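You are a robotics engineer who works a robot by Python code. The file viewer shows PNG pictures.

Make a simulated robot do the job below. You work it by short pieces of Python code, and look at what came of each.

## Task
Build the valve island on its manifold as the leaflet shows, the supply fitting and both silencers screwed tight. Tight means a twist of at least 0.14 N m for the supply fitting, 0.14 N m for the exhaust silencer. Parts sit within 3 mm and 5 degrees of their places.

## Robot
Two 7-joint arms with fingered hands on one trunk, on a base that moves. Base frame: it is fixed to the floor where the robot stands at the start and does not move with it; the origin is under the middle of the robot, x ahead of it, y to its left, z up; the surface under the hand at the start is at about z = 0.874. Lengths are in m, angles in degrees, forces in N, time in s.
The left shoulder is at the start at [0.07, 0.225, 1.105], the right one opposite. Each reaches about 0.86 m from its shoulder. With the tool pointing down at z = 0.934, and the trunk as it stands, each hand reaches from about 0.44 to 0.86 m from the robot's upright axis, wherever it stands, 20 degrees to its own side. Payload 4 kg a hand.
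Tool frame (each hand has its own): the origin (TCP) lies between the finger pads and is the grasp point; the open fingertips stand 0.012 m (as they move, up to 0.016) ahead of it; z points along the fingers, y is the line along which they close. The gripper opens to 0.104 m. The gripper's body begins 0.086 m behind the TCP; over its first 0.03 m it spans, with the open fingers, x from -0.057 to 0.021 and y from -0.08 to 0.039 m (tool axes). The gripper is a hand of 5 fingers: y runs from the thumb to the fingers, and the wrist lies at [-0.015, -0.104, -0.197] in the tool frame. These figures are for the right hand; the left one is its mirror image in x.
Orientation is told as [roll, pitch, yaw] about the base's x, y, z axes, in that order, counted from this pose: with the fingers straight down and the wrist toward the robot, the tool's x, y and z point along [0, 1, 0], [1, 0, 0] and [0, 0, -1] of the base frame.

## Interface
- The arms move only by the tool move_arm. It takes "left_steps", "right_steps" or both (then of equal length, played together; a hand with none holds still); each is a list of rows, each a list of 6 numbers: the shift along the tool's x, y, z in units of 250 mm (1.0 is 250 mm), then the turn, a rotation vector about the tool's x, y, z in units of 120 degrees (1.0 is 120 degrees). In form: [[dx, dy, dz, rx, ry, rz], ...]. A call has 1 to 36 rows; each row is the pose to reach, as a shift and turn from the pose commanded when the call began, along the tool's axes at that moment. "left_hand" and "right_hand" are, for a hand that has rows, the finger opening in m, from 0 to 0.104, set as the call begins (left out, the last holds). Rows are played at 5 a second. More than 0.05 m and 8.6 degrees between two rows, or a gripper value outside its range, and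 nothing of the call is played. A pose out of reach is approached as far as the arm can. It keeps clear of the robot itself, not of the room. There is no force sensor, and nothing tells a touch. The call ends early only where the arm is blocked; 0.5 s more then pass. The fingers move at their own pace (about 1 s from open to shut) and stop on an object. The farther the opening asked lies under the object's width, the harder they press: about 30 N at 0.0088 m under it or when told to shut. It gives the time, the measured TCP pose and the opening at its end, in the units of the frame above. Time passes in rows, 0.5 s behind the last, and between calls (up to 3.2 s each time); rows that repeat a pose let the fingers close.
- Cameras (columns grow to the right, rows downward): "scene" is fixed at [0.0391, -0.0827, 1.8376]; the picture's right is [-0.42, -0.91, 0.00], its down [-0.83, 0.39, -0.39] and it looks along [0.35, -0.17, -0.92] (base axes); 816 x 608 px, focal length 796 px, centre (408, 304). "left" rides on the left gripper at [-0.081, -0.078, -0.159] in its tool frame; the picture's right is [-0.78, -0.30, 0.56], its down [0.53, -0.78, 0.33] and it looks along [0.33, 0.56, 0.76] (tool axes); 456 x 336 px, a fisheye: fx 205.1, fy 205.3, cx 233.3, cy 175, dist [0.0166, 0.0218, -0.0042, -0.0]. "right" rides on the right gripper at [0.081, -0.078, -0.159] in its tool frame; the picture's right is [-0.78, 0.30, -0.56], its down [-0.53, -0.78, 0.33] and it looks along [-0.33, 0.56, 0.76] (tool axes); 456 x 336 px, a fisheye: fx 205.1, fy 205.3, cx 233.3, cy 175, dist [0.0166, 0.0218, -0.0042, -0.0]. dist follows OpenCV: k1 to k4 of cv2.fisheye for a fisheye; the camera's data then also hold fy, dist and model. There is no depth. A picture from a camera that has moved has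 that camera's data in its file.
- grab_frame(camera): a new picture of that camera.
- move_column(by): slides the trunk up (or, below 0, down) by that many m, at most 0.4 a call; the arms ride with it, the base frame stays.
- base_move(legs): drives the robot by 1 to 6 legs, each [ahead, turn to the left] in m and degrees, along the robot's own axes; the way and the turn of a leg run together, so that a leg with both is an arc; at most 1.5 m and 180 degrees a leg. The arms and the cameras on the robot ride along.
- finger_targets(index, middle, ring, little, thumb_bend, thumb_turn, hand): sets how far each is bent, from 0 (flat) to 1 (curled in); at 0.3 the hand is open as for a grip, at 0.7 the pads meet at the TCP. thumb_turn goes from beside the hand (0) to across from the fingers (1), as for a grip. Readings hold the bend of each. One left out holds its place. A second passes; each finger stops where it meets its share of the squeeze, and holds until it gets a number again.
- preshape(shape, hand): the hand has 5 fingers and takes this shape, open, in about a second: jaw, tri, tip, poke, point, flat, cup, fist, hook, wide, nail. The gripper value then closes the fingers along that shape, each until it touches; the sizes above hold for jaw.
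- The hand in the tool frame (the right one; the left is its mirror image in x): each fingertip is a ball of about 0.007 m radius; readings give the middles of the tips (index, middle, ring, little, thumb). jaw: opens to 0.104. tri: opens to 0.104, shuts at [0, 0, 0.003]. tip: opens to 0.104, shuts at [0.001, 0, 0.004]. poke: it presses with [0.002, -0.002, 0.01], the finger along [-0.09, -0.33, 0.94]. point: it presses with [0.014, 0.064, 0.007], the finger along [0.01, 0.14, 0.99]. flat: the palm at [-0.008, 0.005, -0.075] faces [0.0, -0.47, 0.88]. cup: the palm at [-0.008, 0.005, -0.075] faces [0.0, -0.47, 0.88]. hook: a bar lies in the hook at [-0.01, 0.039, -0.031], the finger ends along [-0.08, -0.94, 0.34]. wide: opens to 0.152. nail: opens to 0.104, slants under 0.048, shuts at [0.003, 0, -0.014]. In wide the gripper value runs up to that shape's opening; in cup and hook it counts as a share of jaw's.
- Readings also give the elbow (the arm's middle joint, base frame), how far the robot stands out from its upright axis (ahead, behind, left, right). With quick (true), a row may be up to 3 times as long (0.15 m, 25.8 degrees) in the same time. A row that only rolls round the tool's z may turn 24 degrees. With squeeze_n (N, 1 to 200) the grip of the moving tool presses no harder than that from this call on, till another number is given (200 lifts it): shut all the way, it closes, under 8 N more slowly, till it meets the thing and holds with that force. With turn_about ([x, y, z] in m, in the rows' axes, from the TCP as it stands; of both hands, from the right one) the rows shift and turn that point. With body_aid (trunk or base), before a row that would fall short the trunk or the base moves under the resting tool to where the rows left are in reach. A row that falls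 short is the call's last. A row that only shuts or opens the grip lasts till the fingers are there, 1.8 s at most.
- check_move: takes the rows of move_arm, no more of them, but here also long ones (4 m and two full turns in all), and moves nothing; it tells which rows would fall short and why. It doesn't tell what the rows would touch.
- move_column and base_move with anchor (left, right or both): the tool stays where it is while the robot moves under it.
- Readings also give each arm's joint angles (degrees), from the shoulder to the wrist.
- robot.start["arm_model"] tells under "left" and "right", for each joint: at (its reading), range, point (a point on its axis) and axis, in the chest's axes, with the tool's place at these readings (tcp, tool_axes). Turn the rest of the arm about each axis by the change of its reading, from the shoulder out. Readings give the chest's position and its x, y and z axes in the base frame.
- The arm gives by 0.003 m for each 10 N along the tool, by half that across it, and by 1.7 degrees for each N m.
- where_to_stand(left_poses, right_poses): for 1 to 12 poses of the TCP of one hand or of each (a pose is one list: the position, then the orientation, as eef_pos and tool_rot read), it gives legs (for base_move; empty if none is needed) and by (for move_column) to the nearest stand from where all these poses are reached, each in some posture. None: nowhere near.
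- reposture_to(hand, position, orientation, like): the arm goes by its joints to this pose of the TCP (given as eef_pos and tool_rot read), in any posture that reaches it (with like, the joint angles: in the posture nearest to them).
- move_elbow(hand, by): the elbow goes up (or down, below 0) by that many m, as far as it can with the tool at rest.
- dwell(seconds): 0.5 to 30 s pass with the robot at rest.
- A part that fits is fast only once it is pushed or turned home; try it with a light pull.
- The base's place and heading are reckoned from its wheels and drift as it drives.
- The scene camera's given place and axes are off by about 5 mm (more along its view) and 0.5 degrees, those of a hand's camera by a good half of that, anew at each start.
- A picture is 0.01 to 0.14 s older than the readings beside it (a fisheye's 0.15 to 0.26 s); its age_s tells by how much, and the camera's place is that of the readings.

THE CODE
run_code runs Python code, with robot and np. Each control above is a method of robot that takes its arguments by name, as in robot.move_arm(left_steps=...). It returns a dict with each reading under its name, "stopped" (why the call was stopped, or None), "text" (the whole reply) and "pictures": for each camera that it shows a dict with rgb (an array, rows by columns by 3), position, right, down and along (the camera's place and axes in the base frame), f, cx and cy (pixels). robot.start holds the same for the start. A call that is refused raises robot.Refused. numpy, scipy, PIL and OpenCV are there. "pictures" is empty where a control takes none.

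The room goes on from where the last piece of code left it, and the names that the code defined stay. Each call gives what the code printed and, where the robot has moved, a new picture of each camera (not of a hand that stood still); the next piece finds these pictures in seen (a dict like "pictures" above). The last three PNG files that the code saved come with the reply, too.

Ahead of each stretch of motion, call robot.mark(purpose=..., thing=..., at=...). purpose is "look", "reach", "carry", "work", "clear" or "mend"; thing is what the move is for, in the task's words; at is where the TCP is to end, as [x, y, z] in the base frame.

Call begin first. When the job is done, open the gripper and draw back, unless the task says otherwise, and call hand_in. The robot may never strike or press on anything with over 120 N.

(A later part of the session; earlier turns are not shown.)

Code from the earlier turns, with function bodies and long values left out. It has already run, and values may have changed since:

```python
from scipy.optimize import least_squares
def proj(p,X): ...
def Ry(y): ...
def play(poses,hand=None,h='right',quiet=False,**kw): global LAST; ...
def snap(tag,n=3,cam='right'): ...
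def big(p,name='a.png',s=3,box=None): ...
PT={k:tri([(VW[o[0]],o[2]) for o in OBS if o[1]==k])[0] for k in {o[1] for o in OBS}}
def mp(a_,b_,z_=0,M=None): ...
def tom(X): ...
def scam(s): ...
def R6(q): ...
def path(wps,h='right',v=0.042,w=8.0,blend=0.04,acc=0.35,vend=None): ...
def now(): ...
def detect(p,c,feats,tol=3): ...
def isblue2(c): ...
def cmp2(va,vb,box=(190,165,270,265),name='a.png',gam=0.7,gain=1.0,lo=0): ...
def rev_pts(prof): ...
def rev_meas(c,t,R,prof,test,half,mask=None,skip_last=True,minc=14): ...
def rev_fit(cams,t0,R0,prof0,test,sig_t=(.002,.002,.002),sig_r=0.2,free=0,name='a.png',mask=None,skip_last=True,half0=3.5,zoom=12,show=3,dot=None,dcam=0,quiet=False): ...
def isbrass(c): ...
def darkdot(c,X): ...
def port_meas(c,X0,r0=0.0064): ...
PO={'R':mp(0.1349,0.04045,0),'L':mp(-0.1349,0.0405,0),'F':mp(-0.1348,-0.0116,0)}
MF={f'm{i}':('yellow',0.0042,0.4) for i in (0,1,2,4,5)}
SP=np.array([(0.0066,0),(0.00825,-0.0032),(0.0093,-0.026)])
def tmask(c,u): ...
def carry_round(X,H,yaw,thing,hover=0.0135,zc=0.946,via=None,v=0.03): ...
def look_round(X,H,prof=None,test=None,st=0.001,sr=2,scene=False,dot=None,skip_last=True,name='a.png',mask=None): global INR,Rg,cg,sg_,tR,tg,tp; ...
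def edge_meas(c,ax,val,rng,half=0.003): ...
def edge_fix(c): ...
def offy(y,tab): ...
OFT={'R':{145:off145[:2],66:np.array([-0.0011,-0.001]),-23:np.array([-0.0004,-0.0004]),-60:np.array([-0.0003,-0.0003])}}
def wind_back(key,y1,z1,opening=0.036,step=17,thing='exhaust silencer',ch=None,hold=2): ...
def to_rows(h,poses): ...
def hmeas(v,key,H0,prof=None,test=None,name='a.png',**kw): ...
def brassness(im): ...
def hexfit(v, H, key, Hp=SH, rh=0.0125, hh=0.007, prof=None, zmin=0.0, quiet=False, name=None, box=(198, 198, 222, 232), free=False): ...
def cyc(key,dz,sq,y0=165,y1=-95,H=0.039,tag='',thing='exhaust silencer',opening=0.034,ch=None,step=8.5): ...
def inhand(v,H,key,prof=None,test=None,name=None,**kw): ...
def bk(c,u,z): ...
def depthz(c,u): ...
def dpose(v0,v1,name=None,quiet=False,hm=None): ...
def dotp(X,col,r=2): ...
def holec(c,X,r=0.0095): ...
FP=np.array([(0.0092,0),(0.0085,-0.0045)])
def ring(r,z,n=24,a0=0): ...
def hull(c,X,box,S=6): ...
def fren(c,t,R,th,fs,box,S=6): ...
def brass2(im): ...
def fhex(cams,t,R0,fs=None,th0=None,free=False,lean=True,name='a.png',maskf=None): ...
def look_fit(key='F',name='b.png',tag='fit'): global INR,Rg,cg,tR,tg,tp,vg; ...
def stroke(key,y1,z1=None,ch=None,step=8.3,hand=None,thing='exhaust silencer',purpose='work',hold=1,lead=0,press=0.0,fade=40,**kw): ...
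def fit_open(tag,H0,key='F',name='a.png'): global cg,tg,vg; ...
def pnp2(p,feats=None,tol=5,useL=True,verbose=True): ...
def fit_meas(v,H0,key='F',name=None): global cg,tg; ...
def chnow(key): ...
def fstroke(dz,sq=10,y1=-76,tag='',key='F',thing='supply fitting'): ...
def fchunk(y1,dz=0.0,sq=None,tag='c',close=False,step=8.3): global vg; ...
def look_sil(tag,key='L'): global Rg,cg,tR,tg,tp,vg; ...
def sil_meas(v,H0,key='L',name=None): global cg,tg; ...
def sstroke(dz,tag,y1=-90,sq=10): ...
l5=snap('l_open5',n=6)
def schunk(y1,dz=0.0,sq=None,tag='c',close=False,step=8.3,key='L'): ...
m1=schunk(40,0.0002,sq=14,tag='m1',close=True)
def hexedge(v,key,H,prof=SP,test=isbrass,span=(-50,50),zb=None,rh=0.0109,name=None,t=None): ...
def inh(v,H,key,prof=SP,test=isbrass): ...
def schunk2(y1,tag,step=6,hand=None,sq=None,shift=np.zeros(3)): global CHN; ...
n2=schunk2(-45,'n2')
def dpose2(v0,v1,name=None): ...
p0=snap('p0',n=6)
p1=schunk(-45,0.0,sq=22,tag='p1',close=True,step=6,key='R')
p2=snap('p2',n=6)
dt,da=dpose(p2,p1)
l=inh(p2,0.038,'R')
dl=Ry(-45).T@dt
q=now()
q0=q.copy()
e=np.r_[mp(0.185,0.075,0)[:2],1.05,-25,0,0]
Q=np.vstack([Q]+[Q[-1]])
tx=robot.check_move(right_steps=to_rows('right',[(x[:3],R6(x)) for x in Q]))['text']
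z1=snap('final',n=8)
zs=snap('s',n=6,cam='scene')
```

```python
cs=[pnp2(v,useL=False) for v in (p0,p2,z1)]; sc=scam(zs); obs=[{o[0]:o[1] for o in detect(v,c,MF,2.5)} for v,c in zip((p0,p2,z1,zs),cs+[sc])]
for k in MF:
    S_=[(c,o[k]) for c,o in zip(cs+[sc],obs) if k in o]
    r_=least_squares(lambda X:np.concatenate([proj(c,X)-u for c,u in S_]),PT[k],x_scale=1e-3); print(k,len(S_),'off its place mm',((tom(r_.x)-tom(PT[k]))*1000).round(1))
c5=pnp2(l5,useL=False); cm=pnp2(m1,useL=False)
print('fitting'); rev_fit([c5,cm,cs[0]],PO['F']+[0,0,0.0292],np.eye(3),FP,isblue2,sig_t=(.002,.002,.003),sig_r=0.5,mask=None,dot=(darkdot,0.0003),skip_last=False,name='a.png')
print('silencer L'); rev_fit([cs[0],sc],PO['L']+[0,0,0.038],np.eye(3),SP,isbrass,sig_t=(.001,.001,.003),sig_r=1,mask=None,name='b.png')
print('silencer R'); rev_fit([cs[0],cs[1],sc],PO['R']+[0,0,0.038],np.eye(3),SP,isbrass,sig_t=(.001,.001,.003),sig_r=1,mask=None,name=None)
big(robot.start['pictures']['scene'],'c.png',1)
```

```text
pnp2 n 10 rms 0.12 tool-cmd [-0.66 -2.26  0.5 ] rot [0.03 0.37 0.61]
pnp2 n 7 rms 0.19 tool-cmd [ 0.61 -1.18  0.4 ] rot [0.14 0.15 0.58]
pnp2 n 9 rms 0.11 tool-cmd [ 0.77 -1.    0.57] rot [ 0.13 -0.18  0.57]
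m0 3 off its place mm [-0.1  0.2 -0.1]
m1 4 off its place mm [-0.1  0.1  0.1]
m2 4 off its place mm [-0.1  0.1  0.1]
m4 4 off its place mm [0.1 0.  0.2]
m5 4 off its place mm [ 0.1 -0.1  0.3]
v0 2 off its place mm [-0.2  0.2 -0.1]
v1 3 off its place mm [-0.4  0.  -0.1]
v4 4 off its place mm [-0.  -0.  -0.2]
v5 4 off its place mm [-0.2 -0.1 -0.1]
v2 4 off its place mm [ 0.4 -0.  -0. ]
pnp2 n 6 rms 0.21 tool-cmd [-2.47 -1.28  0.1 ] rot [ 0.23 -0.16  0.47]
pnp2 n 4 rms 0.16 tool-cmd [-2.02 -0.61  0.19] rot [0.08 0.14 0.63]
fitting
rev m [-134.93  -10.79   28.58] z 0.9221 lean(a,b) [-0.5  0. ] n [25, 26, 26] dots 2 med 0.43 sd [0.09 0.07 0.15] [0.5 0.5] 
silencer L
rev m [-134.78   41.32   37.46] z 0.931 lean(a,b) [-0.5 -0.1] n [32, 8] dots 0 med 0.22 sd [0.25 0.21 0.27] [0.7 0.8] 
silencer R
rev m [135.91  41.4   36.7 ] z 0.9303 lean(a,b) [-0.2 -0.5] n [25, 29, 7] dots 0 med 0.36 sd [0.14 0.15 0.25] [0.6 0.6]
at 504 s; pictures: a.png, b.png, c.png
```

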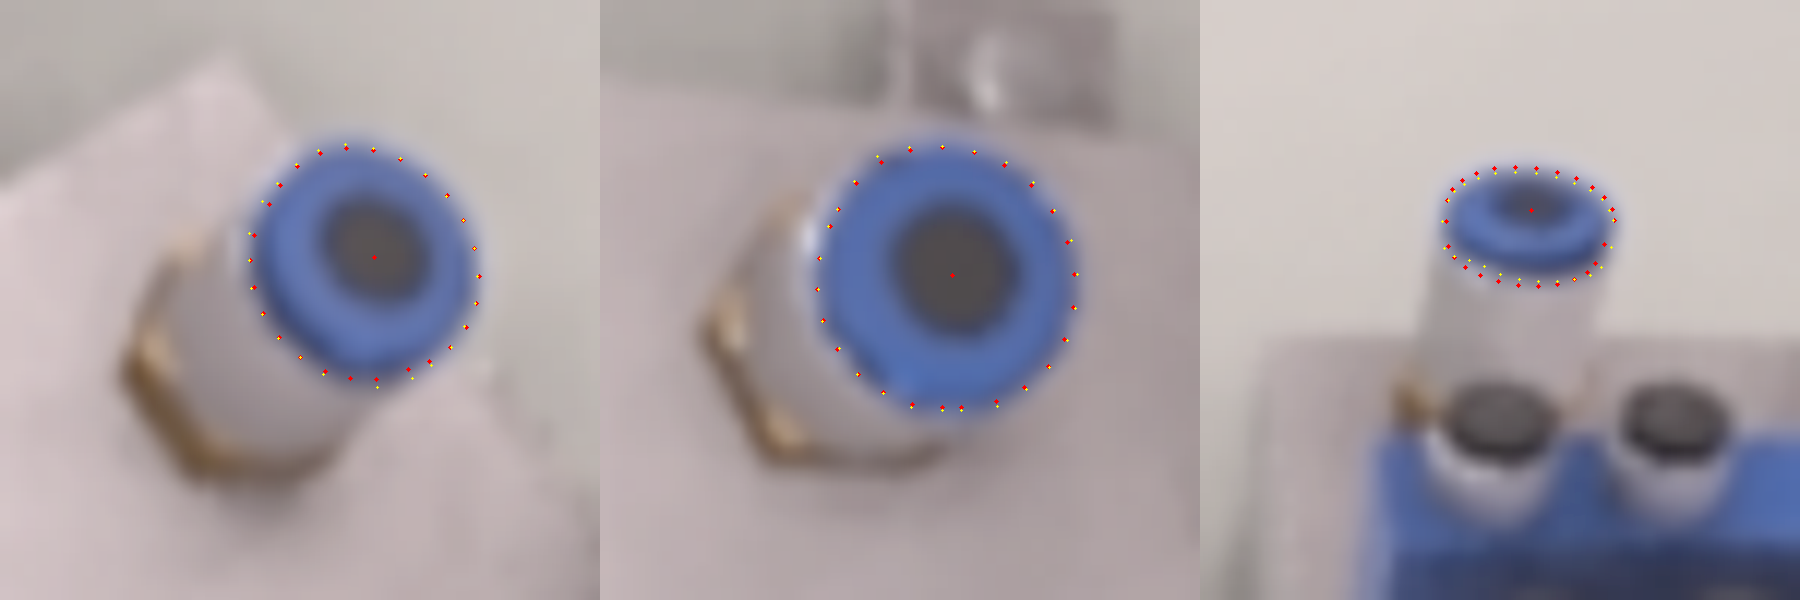

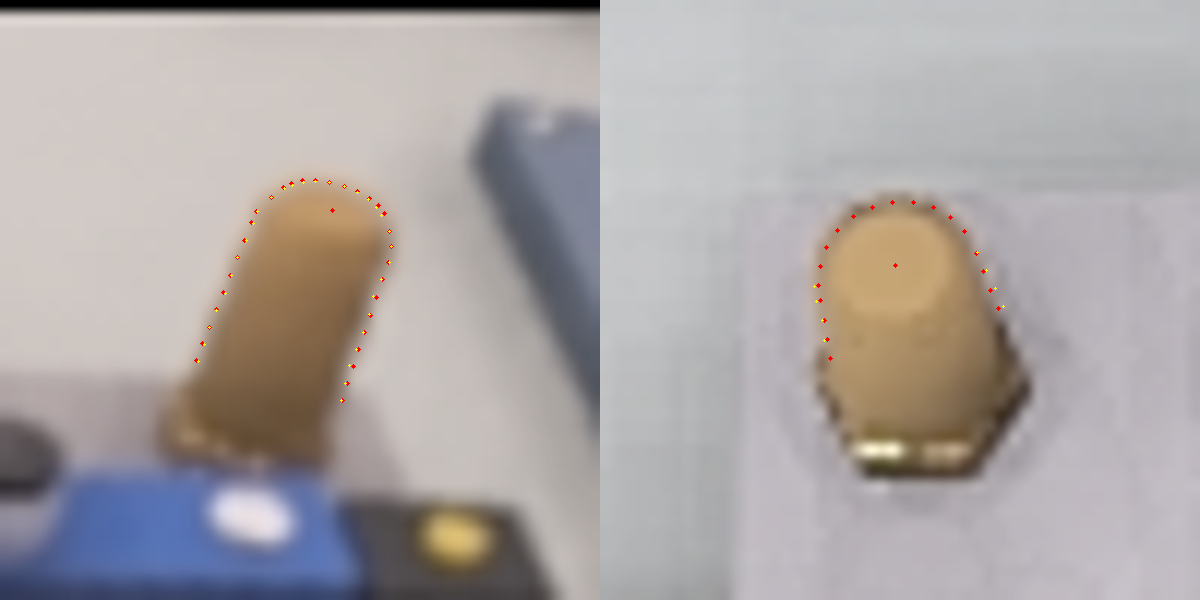

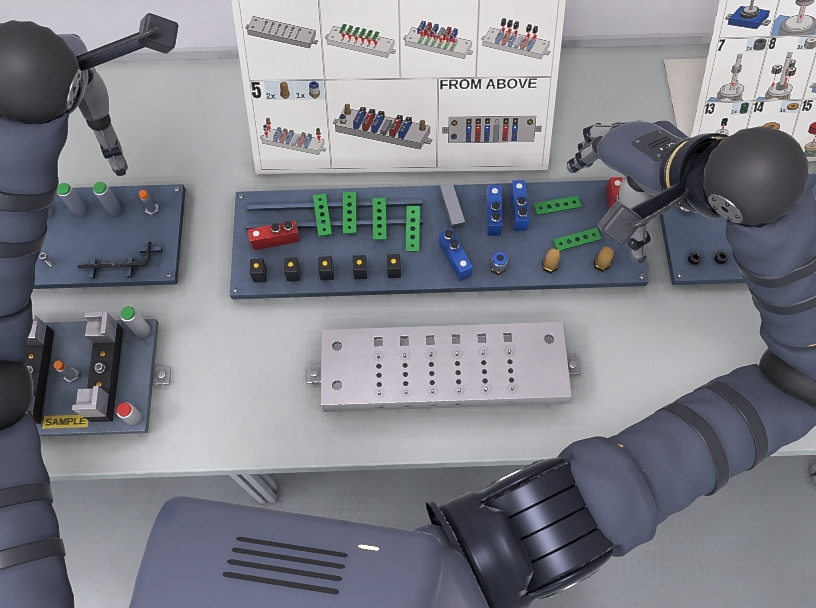

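Request:
hand_in()

```text
Handed in.
```

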